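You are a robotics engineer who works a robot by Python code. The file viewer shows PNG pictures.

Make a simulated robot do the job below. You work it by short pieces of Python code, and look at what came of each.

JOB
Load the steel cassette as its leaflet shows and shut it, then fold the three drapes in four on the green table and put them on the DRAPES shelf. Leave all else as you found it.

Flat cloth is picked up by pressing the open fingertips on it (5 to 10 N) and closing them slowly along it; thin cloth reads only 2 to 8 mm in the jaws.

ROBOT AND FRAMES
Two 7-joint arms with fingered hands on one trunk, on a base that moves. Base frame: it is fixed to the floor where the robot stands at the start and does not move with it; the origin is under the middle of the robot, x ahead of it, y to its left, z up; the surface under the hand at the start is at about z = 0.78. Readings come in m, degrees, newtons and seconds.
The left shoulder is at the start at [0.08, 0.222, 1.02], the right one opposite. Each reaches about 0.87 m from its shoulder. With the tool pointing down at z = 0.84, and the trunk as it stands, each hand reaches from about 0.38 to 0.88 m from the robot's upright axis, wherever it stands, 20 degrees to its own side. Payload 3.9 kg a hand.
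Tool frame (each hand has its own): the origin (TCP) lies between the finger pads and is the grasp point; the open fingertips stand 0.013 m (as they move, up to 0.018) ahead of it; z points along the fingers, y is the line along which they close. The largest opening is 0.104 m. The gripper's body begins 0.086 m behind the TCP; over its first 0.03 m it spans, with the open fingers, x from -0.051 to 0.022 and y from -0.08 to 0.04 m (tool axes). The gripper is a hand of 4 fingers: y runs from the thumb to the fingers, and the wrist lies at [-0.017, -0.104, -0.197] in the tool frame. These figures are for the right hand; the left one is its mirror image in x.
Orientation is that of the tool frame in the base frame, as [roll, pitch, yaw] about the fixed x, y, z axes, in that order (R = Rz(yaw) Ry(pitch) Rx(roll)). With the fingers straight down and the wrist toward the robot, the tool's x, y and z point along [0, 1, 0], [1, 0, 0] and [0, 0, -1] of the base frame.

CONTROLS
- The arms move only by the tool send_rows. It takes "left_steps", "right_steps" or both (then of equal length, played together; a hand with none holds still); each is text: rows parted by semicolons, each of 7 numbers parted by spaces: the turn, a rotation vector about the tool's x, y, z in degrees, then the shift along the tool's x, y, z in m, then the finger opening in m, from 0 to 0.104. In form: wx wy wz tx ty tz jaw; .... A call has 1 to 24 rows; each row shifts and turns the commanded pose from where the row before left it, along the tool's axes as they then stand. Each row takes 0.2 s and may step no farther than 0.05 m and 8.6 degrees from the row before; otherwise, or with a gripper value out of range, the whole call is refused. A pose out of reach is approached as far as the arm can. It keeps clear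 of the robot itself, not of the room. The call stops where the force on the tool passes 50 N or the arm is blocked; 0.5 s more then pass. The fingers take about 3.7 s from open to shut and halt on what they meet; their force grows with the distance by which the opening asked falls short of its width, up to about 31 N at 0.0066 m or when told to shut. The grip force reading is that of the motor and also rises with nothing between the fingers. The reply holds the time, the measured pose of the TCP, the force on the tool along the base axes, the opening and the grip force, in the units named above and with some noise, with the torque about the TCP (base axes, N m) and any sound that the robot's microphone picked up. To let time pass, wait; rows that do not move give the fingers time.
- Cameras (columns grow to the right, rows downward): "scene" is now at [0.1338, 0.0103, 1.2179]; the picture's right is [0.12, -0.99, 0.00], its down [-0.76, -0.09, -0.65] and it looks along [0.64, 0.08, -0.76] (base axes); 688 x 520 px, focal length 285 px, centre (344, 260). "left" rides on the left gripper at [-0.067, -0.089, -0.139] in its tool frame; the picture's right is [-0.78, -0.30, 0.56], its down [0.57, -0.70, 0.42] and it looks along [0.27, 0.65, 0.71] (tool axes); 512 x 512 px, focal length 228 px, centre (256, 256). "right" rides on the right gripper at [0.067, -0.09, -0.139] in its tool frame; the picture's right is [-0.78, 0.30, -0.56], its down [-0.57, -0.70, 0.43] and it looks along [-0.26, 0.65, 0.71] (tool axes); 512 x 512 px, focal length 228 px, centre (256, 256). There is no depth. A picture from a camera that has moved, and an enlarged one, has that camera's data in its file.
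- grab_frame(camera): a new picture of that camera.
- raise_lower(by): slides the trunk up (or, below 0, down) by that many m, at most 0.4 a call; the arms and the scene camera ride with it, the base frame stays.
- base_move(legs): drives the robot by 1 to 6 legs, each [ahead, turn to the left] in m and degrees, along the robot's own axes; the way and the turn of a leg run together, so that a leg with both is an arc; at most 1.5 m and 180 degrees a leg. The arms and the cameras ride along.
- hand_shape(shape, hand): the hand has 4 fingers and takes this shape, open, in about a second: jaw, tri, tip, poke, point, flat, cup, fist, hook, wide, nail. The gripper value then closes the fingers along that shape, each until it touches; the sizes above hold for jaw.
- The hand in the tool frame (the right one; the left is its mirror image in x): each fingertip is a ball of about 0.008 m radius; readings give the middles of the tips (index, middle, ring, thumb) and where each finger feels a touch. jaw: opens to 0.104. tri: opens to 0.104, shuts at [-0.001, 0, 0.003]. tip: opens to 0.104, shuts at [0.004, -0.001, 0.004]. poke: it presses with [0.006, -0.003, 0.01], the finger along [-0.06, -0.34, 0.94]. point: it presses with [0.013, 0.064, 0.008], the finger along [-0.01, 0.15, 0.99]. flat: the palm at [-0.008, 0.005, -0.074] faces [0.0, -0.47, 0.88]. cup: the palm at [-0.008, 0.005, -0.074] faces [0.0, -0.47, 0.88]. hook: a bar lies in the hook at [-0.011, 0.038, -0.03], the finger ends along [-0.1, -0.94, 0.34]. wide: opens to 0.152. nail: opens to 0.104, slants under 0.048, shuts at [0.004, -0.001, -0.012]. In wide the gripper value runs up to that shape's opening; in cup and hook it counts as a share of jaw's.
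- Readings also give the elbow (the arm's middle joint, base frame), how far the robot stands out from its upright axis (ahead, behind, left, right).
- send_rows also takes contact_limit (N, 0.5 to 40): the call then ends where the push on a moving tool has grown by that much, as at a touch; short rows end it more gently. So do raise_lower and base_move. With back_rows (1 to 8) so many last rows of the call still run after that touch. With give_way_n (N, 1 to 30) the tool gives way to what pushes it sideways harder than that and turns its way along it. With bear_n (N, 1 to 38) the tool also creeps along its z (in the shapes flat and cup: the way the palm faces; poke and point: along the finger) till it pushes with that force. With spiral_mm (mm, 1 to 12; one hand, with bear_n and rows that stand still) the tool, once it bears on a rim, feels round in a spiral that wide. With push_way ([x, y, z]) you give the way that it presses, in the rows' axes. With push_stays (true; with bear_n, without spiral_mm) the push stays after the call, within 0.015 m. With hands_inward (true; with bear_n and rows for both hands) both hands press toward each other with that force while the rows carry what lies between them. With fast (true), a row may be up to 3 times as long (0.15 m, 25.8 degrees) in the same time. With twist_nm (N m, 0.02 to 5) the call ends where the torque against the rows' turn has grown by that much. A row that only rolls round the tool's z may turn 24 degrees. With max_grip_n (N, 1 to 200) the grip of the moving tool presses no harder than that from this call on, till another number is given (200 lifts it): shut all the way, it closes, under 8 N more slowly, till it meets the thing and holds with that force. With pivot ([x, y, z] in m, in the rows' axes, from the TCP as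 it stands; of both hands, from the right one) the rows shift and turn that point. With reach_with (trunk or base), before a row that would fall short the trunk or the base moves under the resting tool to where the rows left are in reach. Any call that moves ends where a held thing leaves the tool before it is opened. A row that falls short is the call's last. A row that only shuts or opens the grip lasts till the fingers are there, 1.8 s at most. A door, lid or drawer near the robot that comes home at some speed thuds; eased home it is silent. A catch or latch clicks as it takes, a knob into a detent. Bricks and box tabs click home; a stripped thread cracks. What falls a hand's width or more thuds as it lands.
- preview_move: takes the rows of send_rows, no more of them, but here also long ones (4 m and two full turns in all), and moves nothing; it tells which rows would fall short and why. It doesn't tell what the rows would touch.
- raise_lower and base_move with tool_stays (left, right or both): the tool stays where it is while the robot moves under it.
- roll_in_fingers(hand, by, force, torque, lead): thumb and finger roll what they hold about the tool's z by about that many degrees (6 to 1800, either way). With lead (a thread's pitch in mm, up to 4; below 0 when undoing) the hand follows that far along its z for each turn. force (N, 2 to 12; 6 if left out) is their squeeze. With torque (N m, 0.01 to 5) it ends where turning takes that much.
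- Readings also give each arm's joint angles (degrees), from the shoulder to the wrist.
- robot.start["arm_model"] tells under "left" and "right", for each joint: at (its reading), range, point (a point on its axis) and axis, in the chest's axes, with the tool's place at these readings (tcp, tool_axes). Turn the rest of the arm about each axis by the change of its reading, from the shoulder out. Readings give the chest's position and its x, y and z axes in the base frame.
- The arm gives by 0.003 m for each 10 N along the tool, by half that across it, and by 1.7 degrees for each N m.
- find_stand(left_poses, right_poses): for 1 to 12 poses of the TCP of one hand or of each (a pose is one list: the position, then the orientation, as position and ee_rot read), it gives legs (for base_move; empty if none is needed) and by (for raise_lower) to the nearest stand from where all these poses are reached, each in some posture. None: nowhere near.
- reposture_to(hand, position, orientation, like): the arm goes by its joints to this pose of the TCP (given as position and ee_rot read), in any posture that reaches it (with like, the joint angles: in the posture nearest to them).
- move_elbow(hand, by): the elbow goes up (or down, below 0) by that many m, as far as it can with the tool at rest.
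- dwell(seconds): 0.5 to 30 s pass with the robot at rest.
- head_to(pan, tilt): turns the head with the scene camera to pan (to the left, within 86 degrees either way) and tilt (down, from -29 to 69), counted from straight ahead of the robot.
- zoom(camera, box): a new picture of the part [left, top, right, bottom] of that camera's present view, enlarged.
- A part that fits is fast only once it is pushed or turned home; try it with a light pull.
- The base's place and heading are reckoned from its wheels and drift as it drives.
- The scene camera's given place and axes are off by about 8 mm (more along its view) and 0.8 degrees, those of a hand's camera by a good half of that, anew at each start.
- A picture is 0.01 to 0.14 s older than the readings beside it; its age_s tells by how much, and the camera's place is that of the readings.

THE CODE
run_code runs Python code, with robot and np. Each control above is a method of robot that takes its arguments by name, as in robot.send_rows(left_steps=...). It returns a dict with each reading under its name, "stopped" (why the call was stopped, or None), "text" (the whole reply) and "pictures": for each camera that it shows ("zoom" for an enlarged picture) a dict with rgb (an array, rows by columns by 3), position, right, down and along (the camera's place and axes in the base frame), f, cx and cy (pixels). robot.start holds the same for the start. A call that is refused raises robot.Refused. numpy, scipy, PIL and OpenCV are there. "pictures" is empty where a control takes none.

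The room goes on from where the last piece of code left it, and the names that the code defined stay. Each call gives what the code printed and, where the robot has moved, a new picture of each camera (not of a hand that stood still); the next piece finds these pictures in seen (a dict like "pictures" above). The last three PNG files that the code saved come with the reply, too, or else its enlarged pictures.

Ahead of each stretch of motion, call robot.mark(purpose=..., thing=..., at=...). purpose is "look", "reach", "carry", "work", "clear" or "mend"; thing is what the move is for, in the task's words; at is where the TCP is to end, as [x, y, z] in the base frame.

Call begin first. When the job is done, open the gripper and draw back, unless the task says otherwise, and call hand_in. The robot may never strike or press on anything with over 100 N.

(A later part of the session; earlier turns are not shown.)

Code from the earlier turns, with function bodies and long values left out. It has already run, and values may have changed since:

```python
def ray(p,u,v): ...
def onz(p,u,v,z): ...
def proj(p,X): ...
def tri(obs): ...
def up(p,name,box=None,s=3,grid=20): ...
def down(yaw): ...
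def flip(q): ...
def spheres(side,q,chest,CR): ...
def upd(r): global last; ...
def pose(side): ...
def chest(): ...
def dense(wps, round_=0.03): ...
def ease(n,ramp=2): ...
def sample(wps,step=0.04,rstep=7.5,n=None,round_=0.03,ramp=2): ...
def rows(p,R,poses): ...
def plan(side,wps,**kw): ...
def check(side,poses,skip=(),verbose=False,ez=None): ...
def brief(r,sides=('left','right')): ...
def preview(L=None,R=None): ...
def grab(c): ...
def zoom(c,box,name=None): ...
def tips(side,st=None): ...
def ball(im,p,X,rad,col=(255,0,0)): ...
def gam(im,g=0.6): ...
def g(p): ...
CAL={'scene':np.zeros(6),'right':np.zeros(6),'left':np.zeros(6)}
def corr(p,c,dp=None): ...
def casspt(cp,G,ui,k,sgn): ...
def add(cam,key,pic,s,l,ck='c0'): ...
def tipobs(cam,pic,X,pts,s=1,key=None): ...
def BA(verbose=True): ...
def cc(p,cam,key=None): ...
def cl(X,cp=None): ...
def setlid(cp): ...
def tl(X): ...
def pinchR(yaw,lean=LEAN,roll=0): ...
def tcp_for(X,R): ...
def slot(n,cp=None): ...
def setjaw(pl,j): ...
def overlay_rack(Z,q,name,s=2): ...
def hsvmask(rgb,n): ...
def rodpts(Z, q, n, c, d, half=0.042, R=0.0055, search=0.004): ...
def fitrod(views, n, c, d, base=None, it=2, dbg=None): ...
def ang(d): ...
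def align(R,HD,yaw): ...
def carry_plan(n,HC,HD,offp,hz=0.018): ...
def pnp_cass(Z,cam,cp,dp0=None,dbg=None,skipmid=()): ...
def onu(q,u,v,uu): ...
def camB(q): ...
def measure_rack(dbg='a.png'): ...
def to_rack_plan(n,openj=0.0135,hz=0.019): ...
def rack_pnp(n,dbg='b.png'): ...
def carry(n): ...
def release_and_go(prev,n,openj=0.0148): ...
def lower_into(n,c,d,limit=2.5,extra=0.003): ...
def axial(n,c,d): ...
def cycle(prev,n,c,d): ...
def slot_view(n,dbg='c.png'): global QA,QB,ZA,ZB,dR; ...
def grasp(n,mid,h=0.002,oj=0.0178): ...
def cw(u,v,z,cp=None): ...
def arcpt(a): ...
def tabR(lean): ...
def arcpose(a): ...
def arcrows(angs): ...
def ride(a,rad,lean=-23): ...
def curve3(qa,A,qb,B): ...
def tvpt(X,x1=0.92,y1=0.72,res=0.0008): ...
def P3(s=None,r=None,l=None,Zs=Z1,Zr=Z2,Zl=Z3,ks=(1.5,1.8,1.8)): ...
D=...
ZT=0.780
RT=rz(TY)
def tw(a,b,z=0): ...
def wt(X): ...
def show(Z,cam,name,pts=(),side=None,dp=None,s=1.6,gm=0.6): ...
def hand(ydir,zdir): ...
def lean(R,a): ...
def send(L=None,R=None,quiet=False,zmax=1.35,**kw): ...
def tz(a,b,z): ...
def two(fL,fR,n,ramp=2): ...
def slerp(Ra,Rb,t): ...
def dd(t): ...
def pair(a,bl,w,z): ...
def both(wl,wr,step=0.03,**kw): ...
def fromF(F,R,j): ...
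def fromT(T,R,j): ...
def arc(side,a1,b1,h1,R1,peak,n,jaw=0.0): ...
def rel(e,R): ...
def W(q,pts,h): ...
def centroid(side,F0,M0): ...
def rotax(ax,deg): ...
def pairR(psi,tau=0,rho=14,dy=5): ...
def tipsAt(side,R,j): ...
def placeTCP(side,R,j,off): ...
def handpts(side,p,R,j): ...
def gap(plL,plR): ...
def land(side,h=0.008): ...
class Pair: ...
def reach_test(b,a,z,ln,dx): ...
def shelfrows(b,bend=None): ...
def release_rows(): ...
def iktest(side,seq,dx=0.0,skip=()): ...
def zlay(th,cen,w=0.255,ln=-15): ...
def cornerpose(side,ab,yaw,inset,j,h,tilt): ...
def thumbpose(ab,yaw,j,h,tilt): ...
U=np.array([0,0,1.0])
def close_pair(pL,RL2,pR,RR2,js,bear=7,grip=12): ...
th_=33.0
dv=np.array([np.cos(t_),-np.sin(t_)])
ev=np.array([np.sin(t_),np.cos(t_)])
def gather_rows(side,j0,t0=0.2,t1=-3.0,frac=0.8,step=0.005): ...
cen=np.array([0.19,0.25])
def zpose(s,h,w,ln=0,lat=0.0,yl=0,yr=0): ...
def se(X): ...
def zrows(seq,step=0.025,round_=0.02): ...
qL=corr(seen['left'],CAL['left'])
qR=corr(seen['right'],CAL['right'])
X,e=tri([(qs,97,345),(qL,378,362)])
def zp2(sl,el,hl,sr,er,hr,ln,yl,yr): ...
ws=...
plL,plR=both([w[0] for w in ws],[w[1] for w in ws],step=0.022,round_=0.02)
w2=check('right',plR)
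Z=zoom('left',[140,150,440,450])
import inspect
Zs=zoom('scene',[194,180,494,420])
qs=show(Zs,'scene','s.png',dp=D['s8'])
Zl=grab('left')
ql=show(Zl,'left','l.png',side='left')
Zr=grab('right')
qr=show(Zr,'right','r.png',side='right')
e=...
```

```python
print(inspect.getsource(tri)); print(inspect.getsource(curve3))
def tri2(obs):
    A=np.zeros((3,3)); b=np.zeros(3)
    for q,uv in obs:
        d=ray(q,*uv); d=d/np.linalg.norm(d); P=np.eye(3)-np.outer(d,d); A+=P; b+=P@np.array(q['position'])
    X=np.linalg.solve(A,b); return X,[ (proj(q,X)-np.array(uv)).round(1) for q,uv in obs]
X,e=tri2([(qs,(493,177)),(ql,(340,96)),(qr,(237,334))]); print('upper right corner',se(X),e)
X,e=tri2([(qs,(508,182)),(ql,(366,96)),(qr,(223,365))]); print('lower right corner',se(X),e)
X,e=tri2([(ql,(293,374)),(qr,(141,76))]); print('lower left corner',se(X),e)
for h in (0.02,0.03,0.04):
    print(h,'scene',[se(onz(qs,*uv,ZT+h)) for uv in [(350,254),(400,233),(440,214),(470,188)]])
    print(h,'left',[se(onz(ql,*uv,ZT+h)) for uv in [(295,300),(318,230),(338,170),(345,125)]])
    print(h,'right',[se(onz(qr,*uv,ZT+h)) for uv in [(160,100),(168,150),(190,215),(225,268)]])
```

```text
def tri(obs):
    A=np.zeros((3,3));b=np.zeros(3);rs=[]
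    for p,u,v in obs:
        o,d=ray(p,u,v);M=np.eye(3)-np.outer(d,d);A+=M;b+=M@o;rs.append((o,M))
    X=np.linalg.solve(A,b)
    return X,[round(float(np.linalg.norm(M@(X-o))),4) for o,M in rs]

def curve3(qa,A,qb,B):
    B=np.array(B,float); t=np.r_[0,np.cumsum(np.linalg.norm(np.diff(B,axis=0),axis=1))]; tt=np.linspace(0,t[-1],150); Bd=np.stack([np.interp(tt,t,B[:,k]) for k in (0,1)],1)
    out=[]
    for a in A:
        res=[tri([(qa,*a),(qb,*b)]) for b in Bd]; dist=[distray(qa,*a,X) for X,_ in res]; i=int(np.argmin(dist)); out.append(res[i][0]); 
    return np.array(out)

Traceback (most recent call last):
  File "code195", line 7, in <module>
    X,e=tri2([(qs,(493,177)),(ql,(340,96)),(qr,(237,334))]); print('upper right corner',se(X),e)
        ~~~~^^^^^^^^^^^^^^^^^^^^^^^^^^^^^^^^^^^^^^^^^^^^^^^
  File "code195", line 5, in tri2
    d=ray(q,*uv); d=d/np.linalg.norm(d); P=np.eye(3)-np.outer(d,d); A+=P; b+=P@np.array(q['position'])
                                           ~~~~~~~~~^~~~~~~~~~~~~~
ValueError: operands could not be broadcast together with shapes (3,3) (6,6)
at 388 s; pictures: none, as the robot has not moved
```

```python
X,e=tri([(qs,493,177),(ql,340,96),(qr,237,334)]); print('upper right corner',se(X),e)
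X,e=tri([(qs,508,182),(ql,366,96),(qr,223,365)]); print('lower right corner',se(X),e)
X,e=tri([(ql,293,374),(qr,141,76)]); print('lower left corner',se(X),e)
for h in (0.02,0.03,0.04):
    print(h,'scene',[se(onz(qs,*uv,ZT+h)) for uv in [(350,254),(400,233),(440,214),(470,188)]])
    print(h,'left',[se(onz(ql,*uv,ZT+h)) for uv in [(295,300),(318,230),(338,170),(345,125)]])
    print(h,'right',[se(onz(qr,*uv,ZT+h)) for uv in [(160,100),(168,150),(190,215),(225,268)]])
```

```text
upper right corner [-0.059  0.145  0.015] [0.0056, 0.0076, 0.0021]
lower right corner [-0.073  0.164 -0.003] [0.0029, 0.0021, 0.002]
lower left corner [-0.065 -0.156  0.004] [0.0012, 0.0012]
0.02 scene [array([-0.064, -0.068,  0.02 ]), array([-0.072, -0.004,  0.02 ]), array([-0.076,  0.052,  0.02 ]), array([-0.065,  0.107,  0.02 ])]
0.02 left [array([-0.059, -0.104,  0.02 ]), array([-0.065, -0.039,  0.02 ]), array([-0.071,  0.026,  0.02 ]), array([-0.067,  0.087,  0.02 ])]
0.02 right [array([-0.063, -0.101,  0.02 ]), array([-0.072, -0.032,  0.02 ]), array([-0.071,  0.039,  0.02 ]), array([-0.055,  0.091,  0.02 ])]
0.03 scene [array([-0.069, -0.071,  0.03 ]), array([-0.077, -0.008,  0.03 ]), array([-0.08 ,  0.047,  0.03 ]), array([-0.07 ,  0.101,  0.03 ])]
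0.03 left [array([-0.065, -0.106,  0.03 ]), array([-0.07 , -0.046,  0.03 ]), array([-0.075,  0.016,  0.03 ]), array([-0.072,  0.073,  0.03 ])]
0.03 right [array([-0.069, -0.085,  0.03 ]), array([-0.078, -0.021,  0.03 ]), array([-0.077,  0.045,  0.03 ]), array([-0.062,  0.094,  0.03 ])]
0.04 scene [array([-0.074, -0.074,  0.04 ]), array([-0.081, -0.012,  0.04 ]), array([-0.085,  0.042,  0.04 ]), array([-0.075,  0.095,  0.04 ])]
0.04 left [array([-0.07 , -0.108,  0.04 ]), array([-0.075, -0.052,  0.04 ]), array([-0.08 ,  0.006,  0.04 ]), array([-0.077,  0.059,  0.04 ])]
0.04 right [array([-0.075, -0.07 ,  0.04 ]), array([-0.083, -0.01 ,  0.04 ]), array([-0.082,  0.051,  0.04 ]), array([-0.068,  0.097,  0.04 ])]
at 388 s; pictures: none, as the robot has not moved
```

```python
pl,Rl=pose('left'); pr,Rr=pose('right')
def sxy(s,e,h):
    ab=cen+dv*s+ev*e; return tw(ab[0],ab[1],h)
wl=[(sxy(-0.040,-0.114,0.032),Rl,0.0),(sxy(-0.040,-0.114,0.019),Rl,0.0)]
wr=[(sxy(-0.050,0.125,0.034),Rr,0.0),(sxy(-0.049,0.125,0.023),Rr,0.0)]
L,R_=both(wl,wr,step=0.008,round_=0.005)
robot.mark(purpose='work',thing='purple drape',at=[float(x) for x in wr[-1][0]])
r=send(L=L,R=R_)
Zs=zoom('scene',[244,190,444,350]); qs=show(Zs,'scene','s.png',dp=D['s8'])
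Zl=grab('left'); ql=show(Zl,'left','l.png',side='left')
Zr=grab('right'); qr=show(Zr,'right','r.png',side='right')
```

```text
t=389.7 stop=None
 left p=[0.3524, 0.4379, 0.8003] rot=[179.9, 0.0, 76.9] F=[-0.4, -0.6, 1.8] M=[-0.06, -0.13, 0.04] open=0.0059 grip=12.2 q=[9.1, 28.8, -49.8, 114.5, 0.4, -68.7, 44.2] elbow=[-0.0001, 0.712, 0.9591]
 right p=[0.4855, 0.2389, 0.8032] rot=[-180.0, 0.3, 168.9] F=[-0.3, 0.5, 0.0] M=[0.03, 0.03, 0.0] open=0.0068 grip=11.9 q=[57.7, 55.1, -75.2, 83.8, 108.8, -42.0, -52.3] elbow=[0.2039, -0.0229, 1.1523]
  | left joints allow a turn about the tool's z of: [240.0, -80.0]
  | right joints allow a turn about the tool's z of: [10.0, -70.0]
at 390 s; pictures: scene, right, left, s.png, l.png, r.png
```

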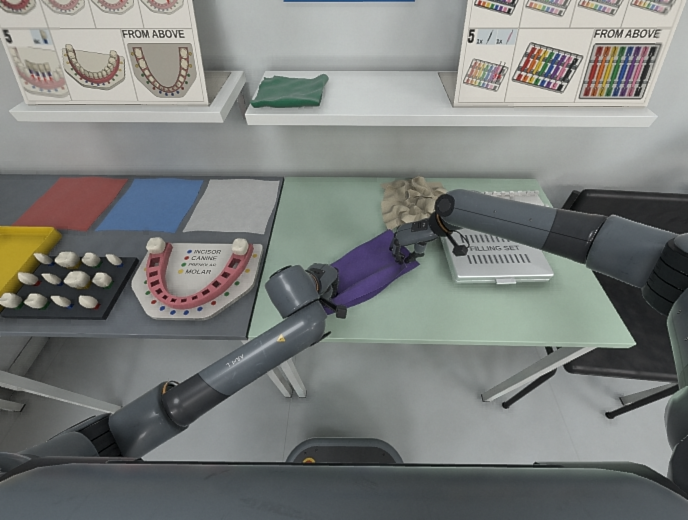

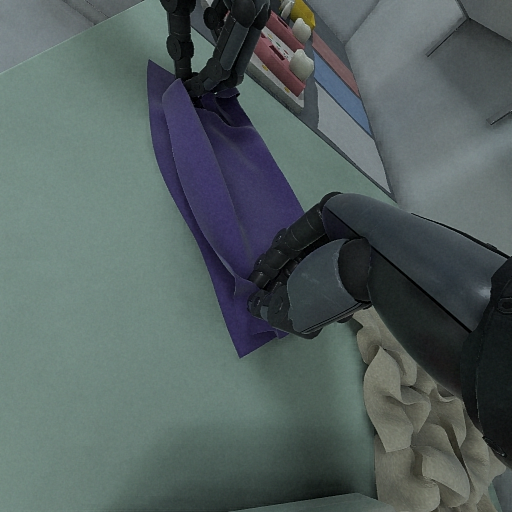

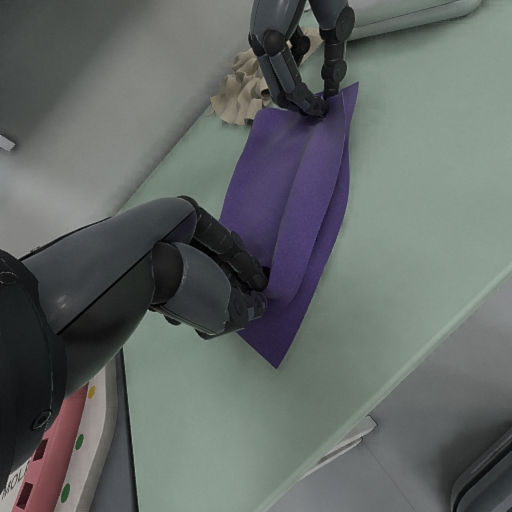

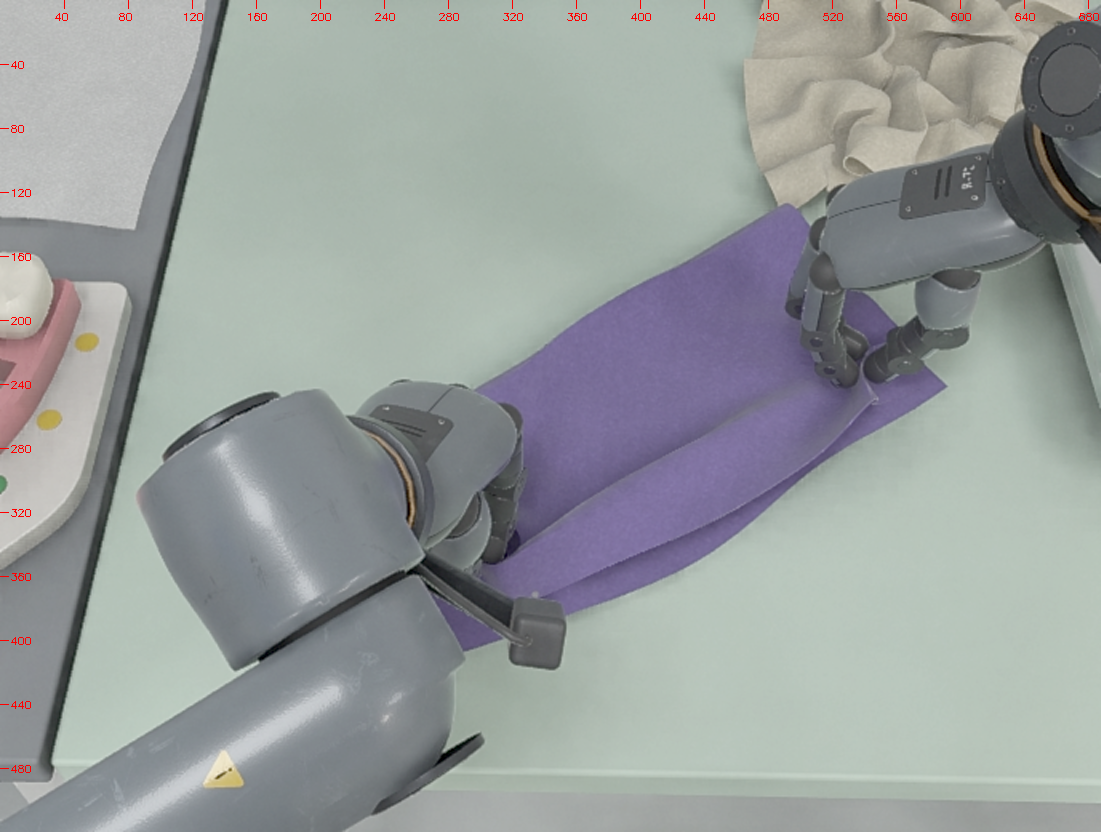

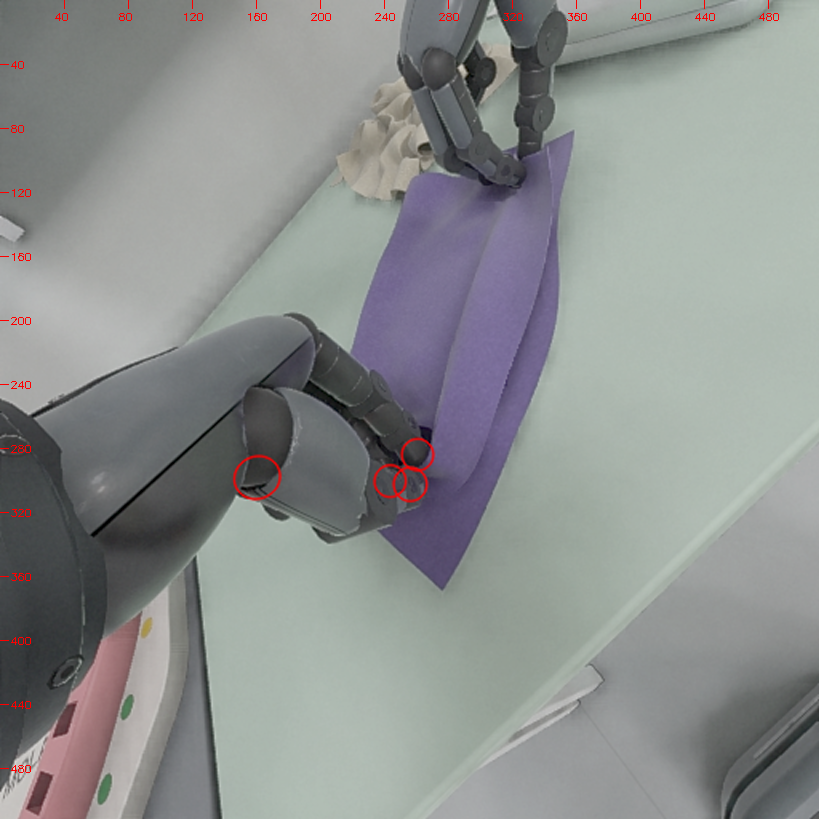

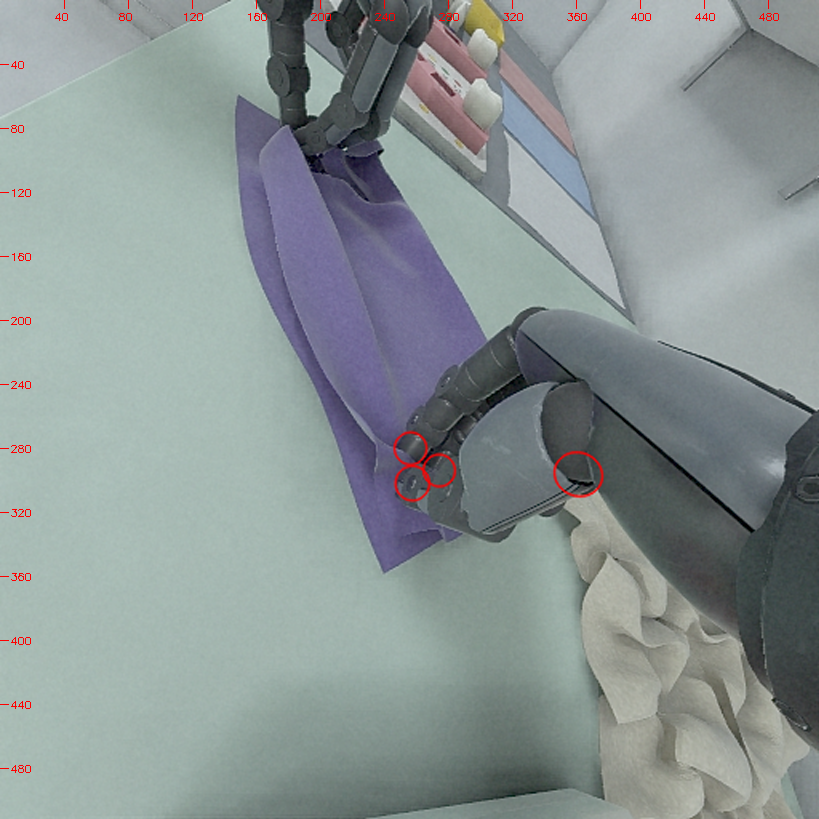

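```python
Zl=zoom('left',[215,250,335,370]); ql=show(Zl,'left','l.png',gm=0.5)
Zr=zoom('right',[135,45,255,165]); qr=show(Zr,'right','r.png',gm=0.5)
Zr2=zoom('right',[205,250,325,370]); qr2=show(Zr2,'right','r2.png',gm=0.5)
```

```text
at 390 s; pictures: l.png, r.png, r2.png
```

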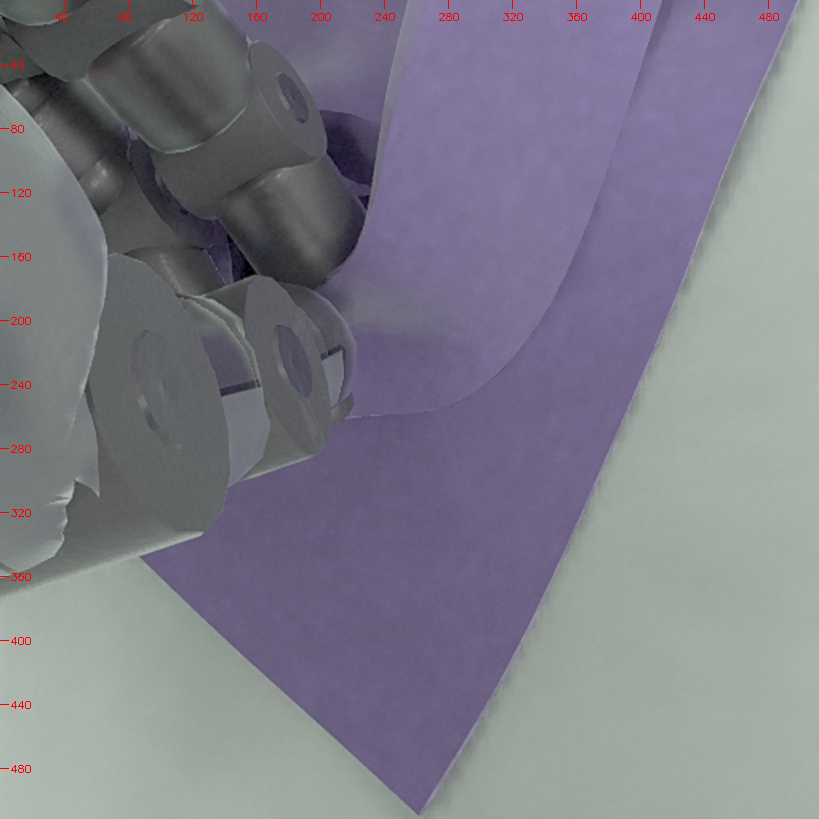

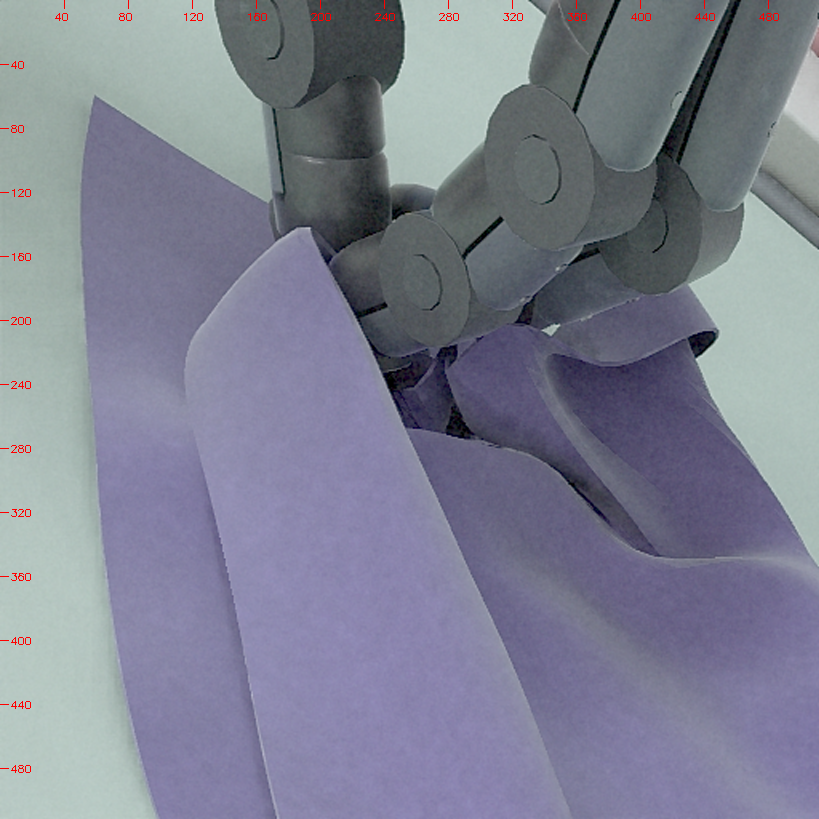

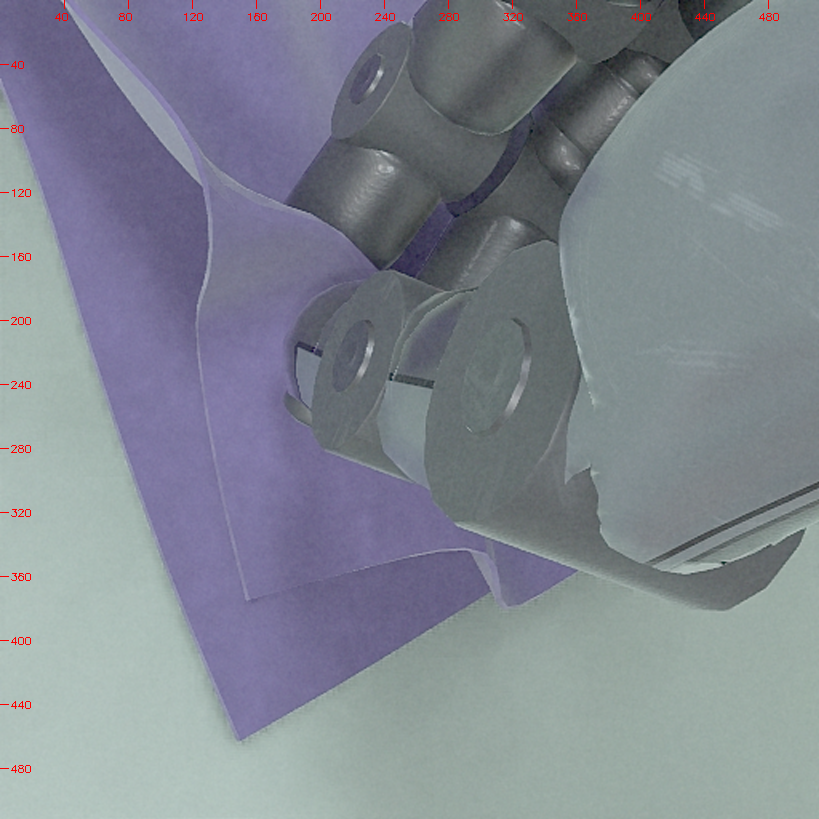

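```python
def open_rows(side,j1=0.04,up_=0.045,frac=0.8):
    p,R=pose(side); yv=R[:,1]*np.array([1,1,0]); out=[]
    for j,dz in ((0.014,0),(0.021,0),(0.028,0.0),(0.034,0.002),(j1,0.006),(j1,0.016),(j1,0.03),(j1,up_)):
        out.append((p-yv*(j-0.008)/2*frac+U*dz,R,j))
    return out
L=open_rows('left'); R_=open_rows('right')
robot.mark(purpose='clear',thing='purple drape',at=[float(x) for x in R_[-1][0]])
r=send(L=L,R=R_)
Zs=zoom('scene',[244,190,444,350]); qs=show(Zs,'scene','s.png',dp=D['s8'])
Zl=grab('left'); ql=show(Zl,'left','l.png',side='left')
Zr=grab('right'); qr=show(Zr,'right','r.png',side='right')
```

```text
t=392.4 stop=None
 left p=[0.3406, 0.4415, 0.8441] rot=[180.0, 0.0, 76.9] F=[-0.5, 0.1, -0.7] M=[-0.03, -0.13, 0.02] open=0.0407 grip=0.0 q=[9.5, 30.6, -48.4, 122.7, 2.6, -75.9, 43.7] elbow=[0.0023, 0.7203, 0.9632]
 right p=[0.4835, 0.2269, 0.8481] rot=[-179.9, 0.4, 169.0] F=[0.0, 0.0, 0.3] M=[-0.02, 0.01, -0.01] open=0.0389 grip=0.2 q=[59.4, 60.9, -73.0, 89.9, 109.3, -45.0, -49.4] elbow=[0.1952, -0.0419, 1.1748]
  | left joints allow a turn about the tool's z of: [240.0, -70.0]
  | right joints allow a turn about the tool's z of: [20.0, -140.0]
at 392 s; pictures: scene, right, left, s.png, l.png, r.png
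```

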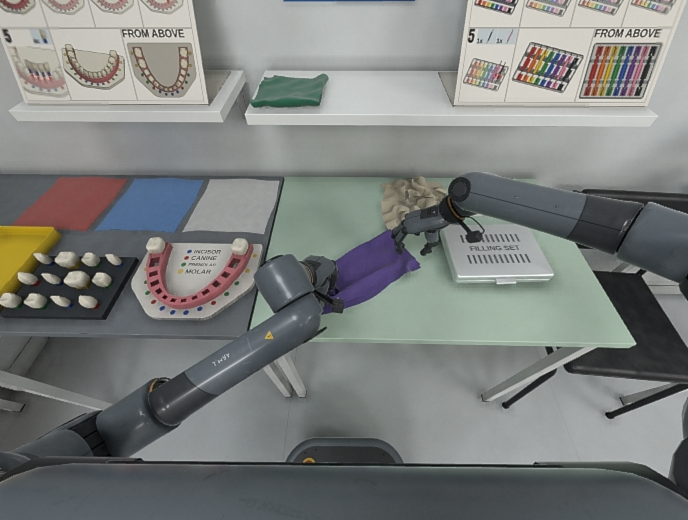

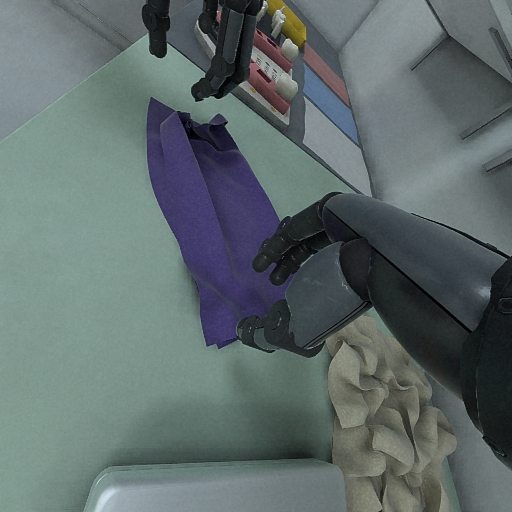

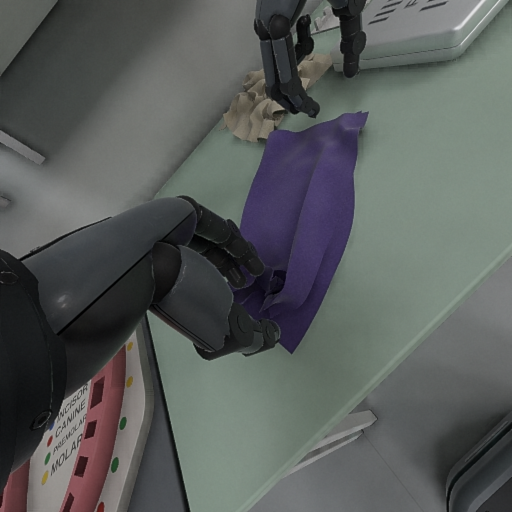

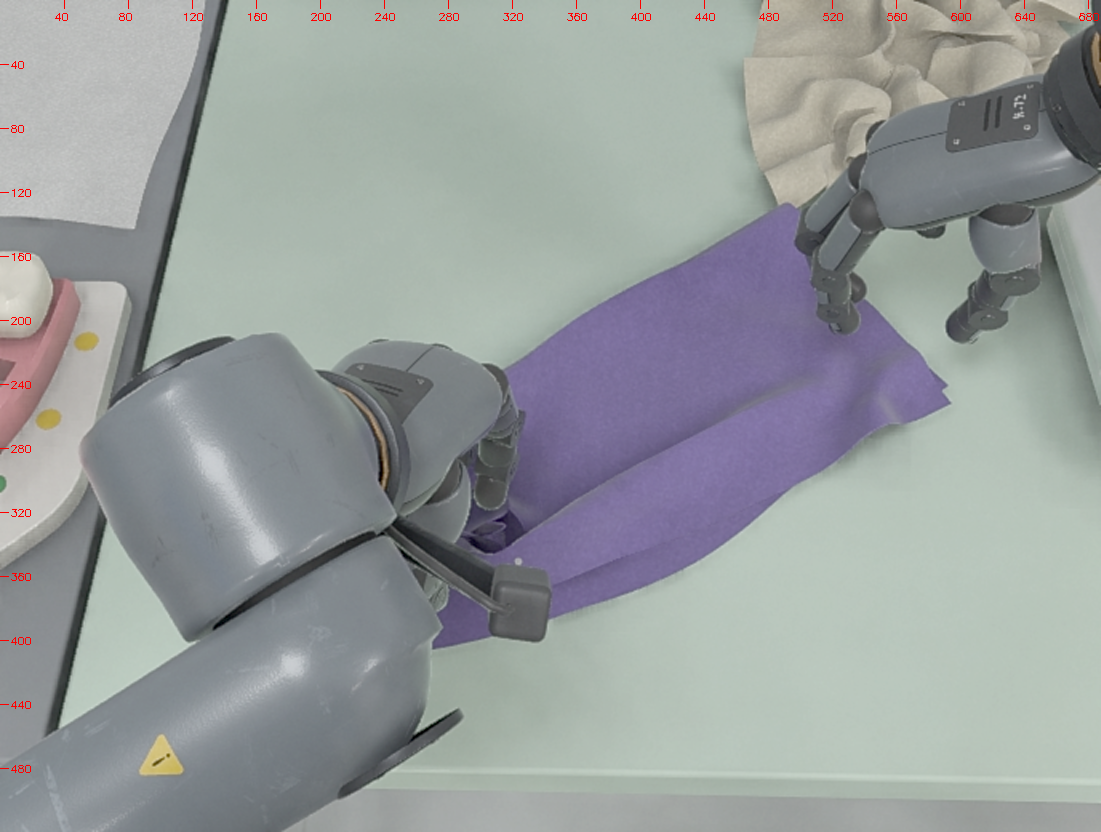

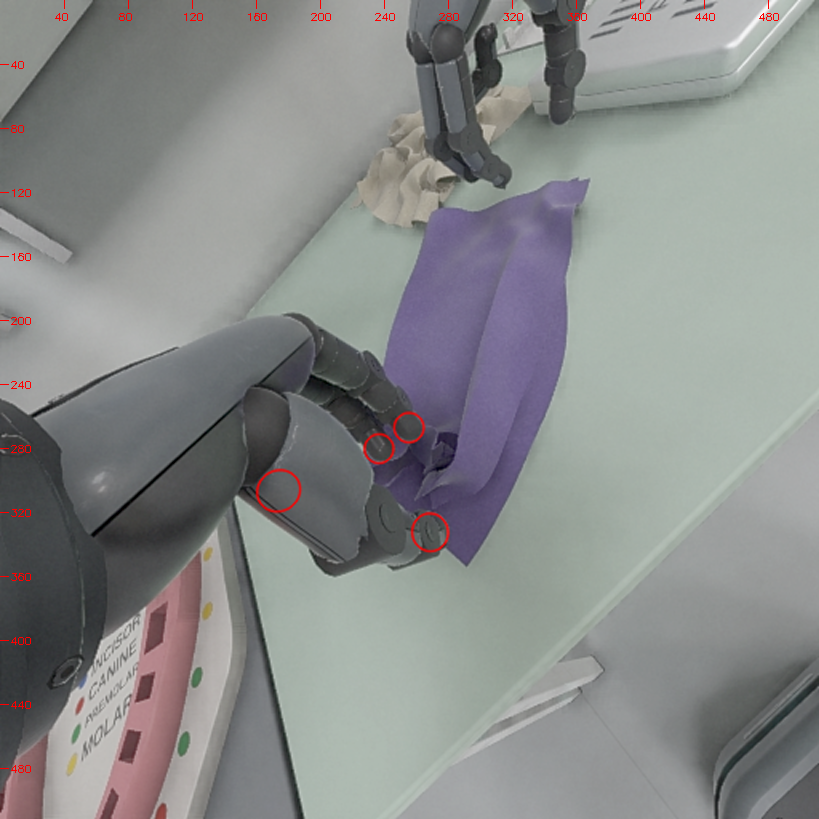

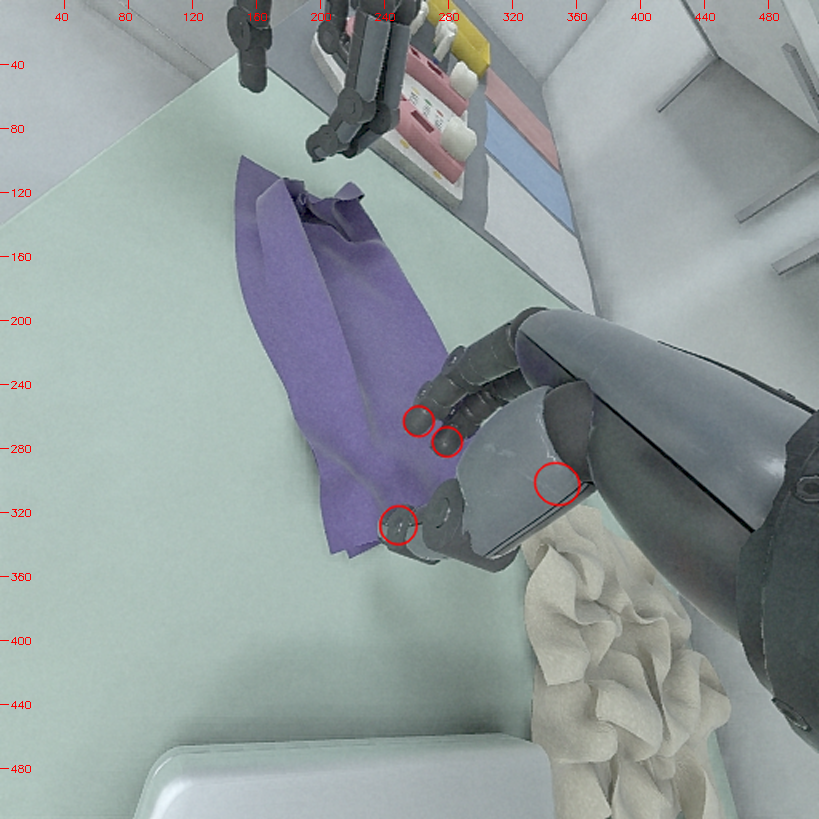

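```python
Zl=zoom('left',[220,245,330,355]); ql=show(Zl,'left','l.png',gm=0.45)
Zr=zoom('right',[145,85,245,185]); qr=show(Zr,'right','r.png',gm=0.45)
Zs=zoom('scene',[290,265,380,333]); qs=show(Zs,'scene','s.png',dp=D['s8'],gm=0.45)
```

```text
at 392 s; pictures: l.png, r.png, s.png
```

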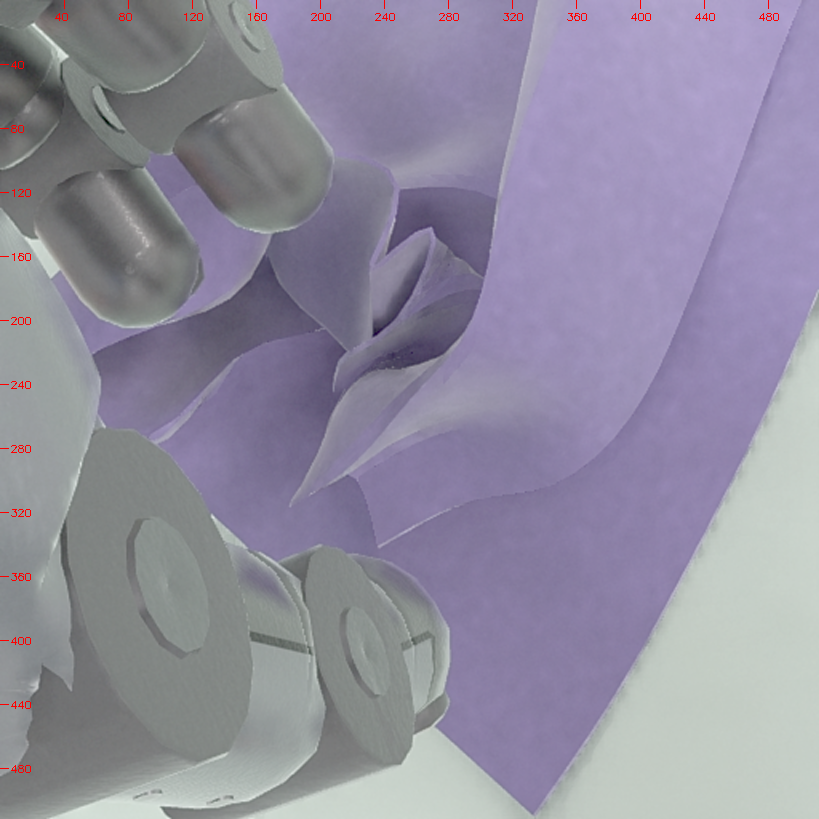

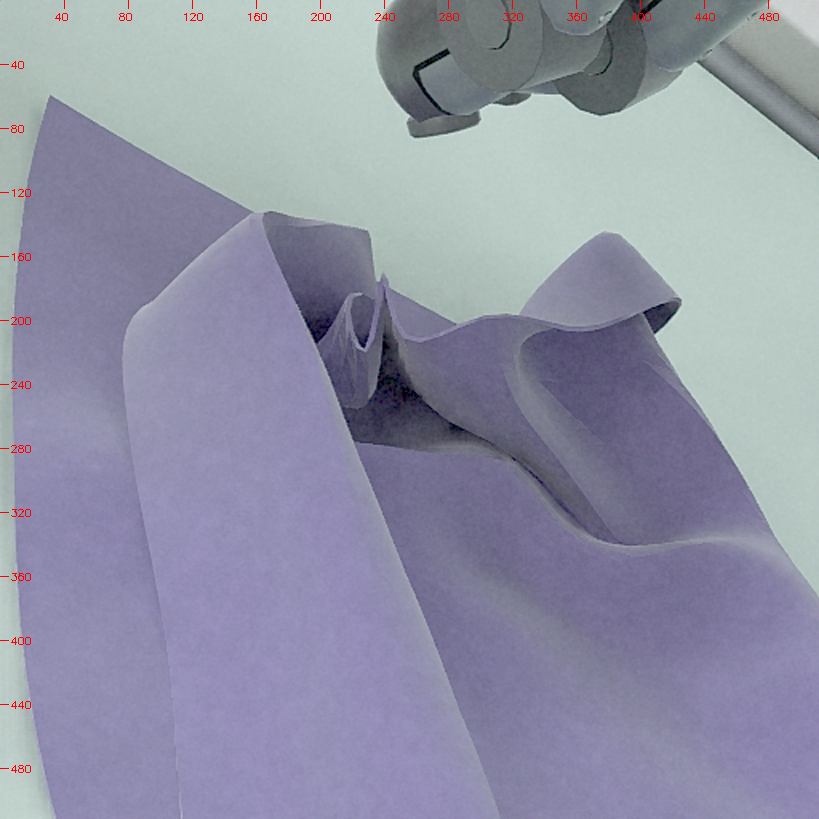

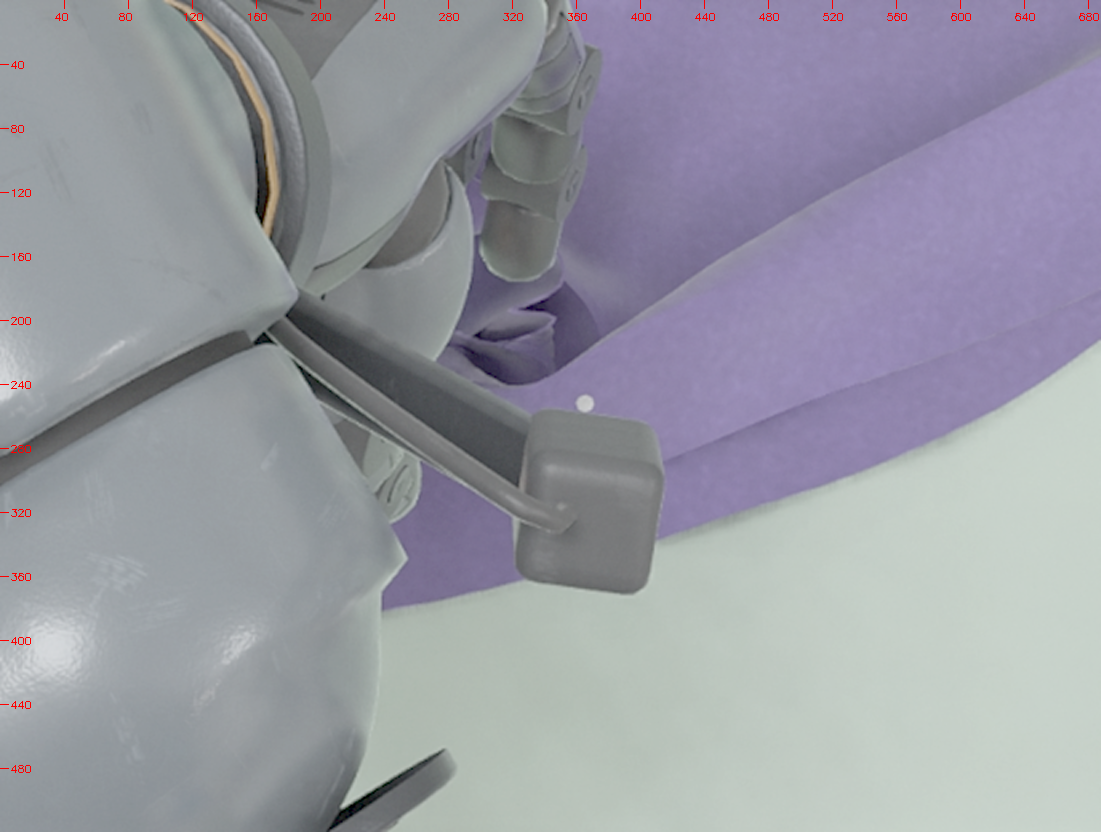

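```python
X,e=tri([(ql,181,315),(qr,231,145)]); print('flap tip',se(X),e); Xft=X
X,e=tri([(ql,333,508),(qr,31,60)]); print('lower corner',se(X),e); Xlc=X
for h in (0.004,0.008,0.012): print('upper corner',h,se(onz(ql,236,341,ZT+h)))
ridge_r=[(231,145),(200,140),(165,133),(175,175),(200,225),(222,275),(260,385),(310,510)]
ridge_l=[(181,315),(220,295),(250,265),(280,225),(300,185),(308,140),(318,80),(333,0)]
C=curve3(ql,ridge_l,qr,ridge_r); print([se(x).tolist() for x in C])
X,e=tri([(ql,268,143),(qr,222,183)]); print('small peak',se(X),e)
X,e=tri([(ql,220,217),(qr,239,172)]); print('peak2',se(X),e)
print('crease end', se(onz(qr,425,187,ZT+0.012)), se(onz(qr,381,145,ZT+0.008)), se(onz(qr,380,145,ZT+0.002)))
print('tips',[se(t).tolist() for t in tips('left')])
```

```text
flap tip [-0.021 -0.128  0.017] [0.0, 0.0]
lower corner [-0.061 -0.156  0.004] [0.001, 0.001]
upper corner 0.004 [-0.028 -0.129  0.004]
upper corner 0.008 [-0.031 -0.13   0.008]
upper corner 0.012 [-0.033 -0.13   0.012]
[[-0.021, -0.128, 0.017], [-0.031, -0.123, 0.019], [-0.002, -0.105, -0.032], [-0.037, -0.104, 0.013], [-0.049, -0.099, 0.029], [-0.046, -0.089, 0.025], [-0.057, -0.083, 0.045], [-0.033, -0.048, 0.01]]
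small peak [-0.04  -0.092  0.031] [0.0004, 0.0004]
peak2 [-0.028 -0.107  0.024] [0.0005, 0.0005]
crease end [ 0.048 -0.144  0.012] [ 0.042 -0.163  0.008] [ 0.048 -0.173  0.002]
tips [[-0.036, -0.096, 0.06], [-0.02, -0.11, 0.061], [-0.03, -0.149, 0.117], [-0.067, -0.145, 0.061]]
at 392 s; pictures: none, as the robot has not moved
```

```python
Zr=zoom('right',[125,80,305,260]); qr=show(Zr,'right','r.png',gm=0.45)
Zl=zoom('left',[190,90,410,310]); ql2=show(Zl,'left','l.png',gm=0.45)
Zs=zoom('scene',[300,215,440,320]); qs=show(Zs,'scene','s.png',dp=D['s8'],gm=0.45)
```

```text
at 392 s; pictures: r.png, l.png, s.png
```

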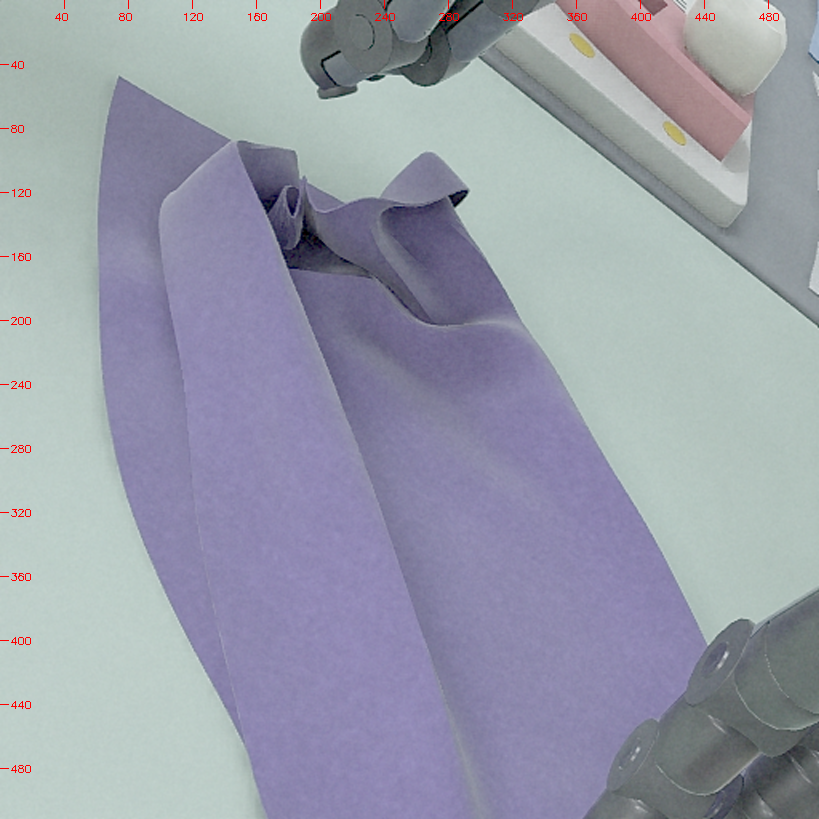

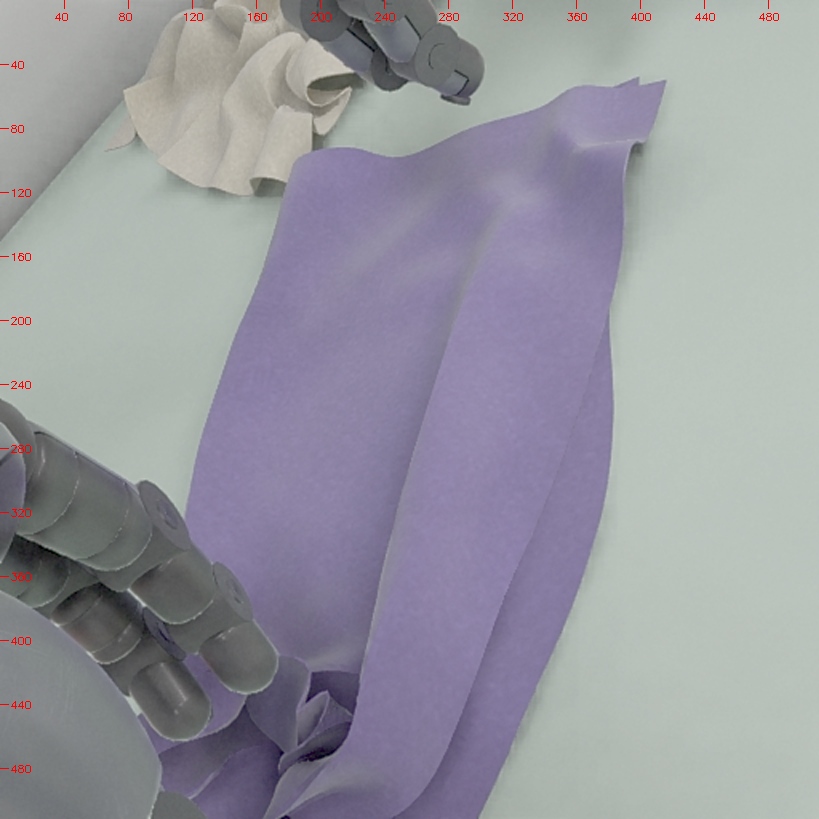

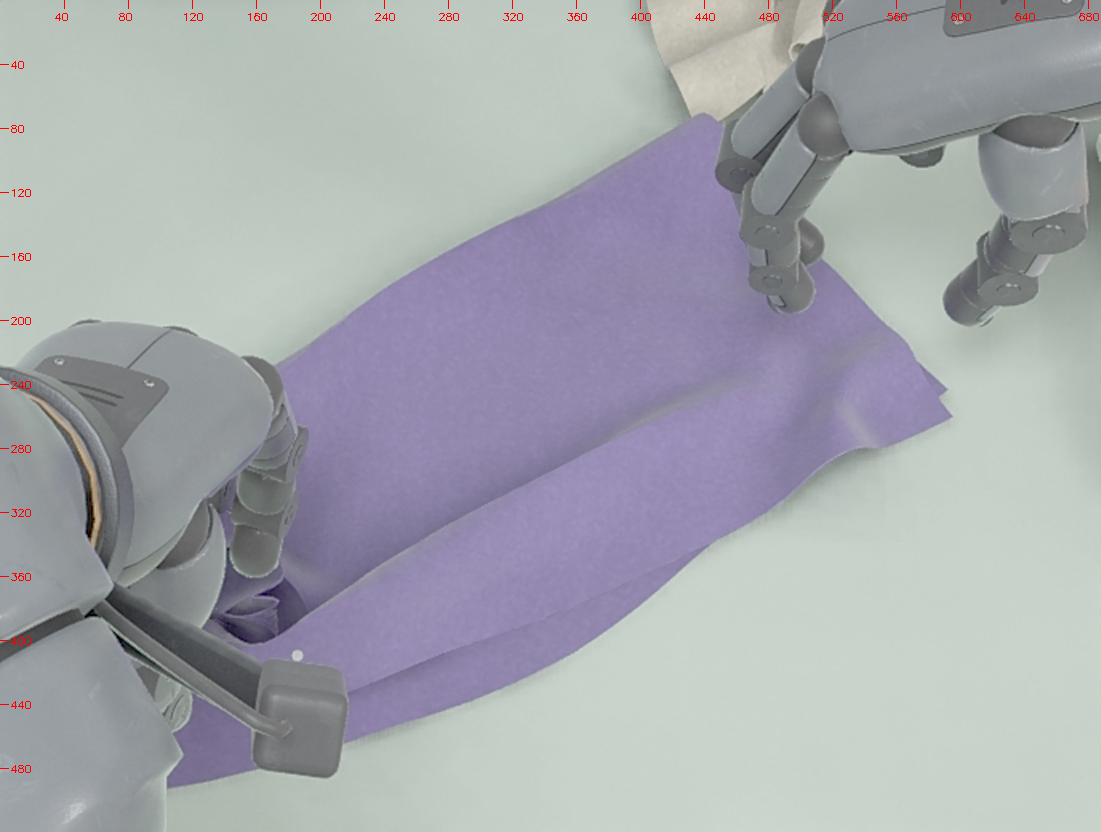

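```python
f=lambda q,P,h:[se(onz(q,*uv,ZT+h)).tolist()[:2] for uv in P]
print('crease scene',f(qs,[(175,225),(240,178),(300,147),(360,117),(440,71)],0.006))
print('crease right',f(qr,[(285,132),(305,165),(325,200),(365,265),(405,330),(440,400)],0.006))
print('lower edge scene',f(qs,[(105,492),(220,463),(300,438),(380,392),(440,342),(500,305),(595,260)],0.001))
print('upper edge scene',f(qs,[(218,432),(300,398),(380,368),(440,342)],0.005))
print('upper edge right',f(qr,[(100,135),(108,200),(118,270),(130,380),(150,460)],0.005))
print('lower edge right',f(qr,[(74,47),(62,130),(62,220),(75,300),(110,385),(150,460)],0.001))
print('lower side edge right',f(qr,[(74,47),(140,85),(193,113),(212,125)],0.001))
```

```text
crease scene [[0.057, -0.028], [0.066, 0.022], [0.067, 0.064], [0.067, 0.108], [0.072, 0.172]]
crease right [[0.045, -0.139], [0.049, -0.117], [0.053, -0.094], [0.063, -0.052], [0.072, -0.011], [0.075, 0.031]]
lower edge scene [[-0.064, -0.141], [-0.081, -0.084], [-0.09, -0.042], [-0.09, 0.008], [-0.083, 0.054], [-0.081, 0.096], [-0.086, 0.16]]
upper edge scene [[-0.067, -0.077], [-0.073, -0.03], [-0.08, 0.015], [-0.084, 0.052]]
upper edge right [[-0.063, -0.102], [-0.069, -0.065], [-0.074, -0.029], [-0.082, 0.021], [-0.083, 0.053]]
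lower edge right [[-0.06, -0.16], [-0.077, -0.104], [-0.088, -0.054], [-0.092, -0.016], [-0.088, 0.021], [-0.081, 0.052]]
lower side edge right [[-0.06, -0.16], [-0.032, -0.148], [-0.008, -0.139], [0.001, -0.135]]
at 392 s; pictures: none, as the robot has not moved
```

```python
Rm100=down(100); yv=Rm100[:,1]; 
p=sxy(-0.034,-0.134,0.041)
L=plan('left',[(p,Rm100,0.024)],step=0.012,rstep=6)
check('left',L)
robot.mark(purpose='mend',thing='purple drape',at=[float(x) for x in p])
r=send(L=L)
Zl=zoom('left',[200,235,330,365]); ql=show(Zl,'left','l.png',gm=0.45,side='left',pts=land('left',0.012))
Zr=zoom('right',[145,85,245,185]); qr=show(Zr,'right','r.png',gm=0.45,pts=land('left',0.012))
Zs=zoom('scene',[290,265,380,333]); qs=show(Zs,'scene','s.png',dp=D['s8'],gm=0.45)
```

```text
end q [  7.  23. -49. 116. -12. -84.  61.] {'table': (0.055, 'hand', 5), 'shelf': (0.288, 'hand', 0), 'shelf2': (0.34, 'hand', 0), 'wall': (0.467, 'hand', 2), 'cass': (0.321, 'hand', 0), 'model': (0.13, 'hand', 5), 'leaflet': (0.441, 'hand', 0), 'leaflet2': (0.412, 'hand', 2)}
t=394.0 stop=None
 left p=[0.3451, 0.4577, 0.8209] rot=[-179.9, -0.1, 100.3] F=[-0.6, 0.0, -0.4] M=[-0.01, -0.12, 0.01] open=0.0252 grip=0.1 q=[6.4, 22.3, -48.7, 115.5, -12.9, -83.9, 61.1] elbow=[-0.012, 0.6809, 0.944]
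  | left joints allow a turn about the tool's z of: [260.0, -60.0]
at 394 s; pictures: scene, left, l.png, r.png, s.png
```

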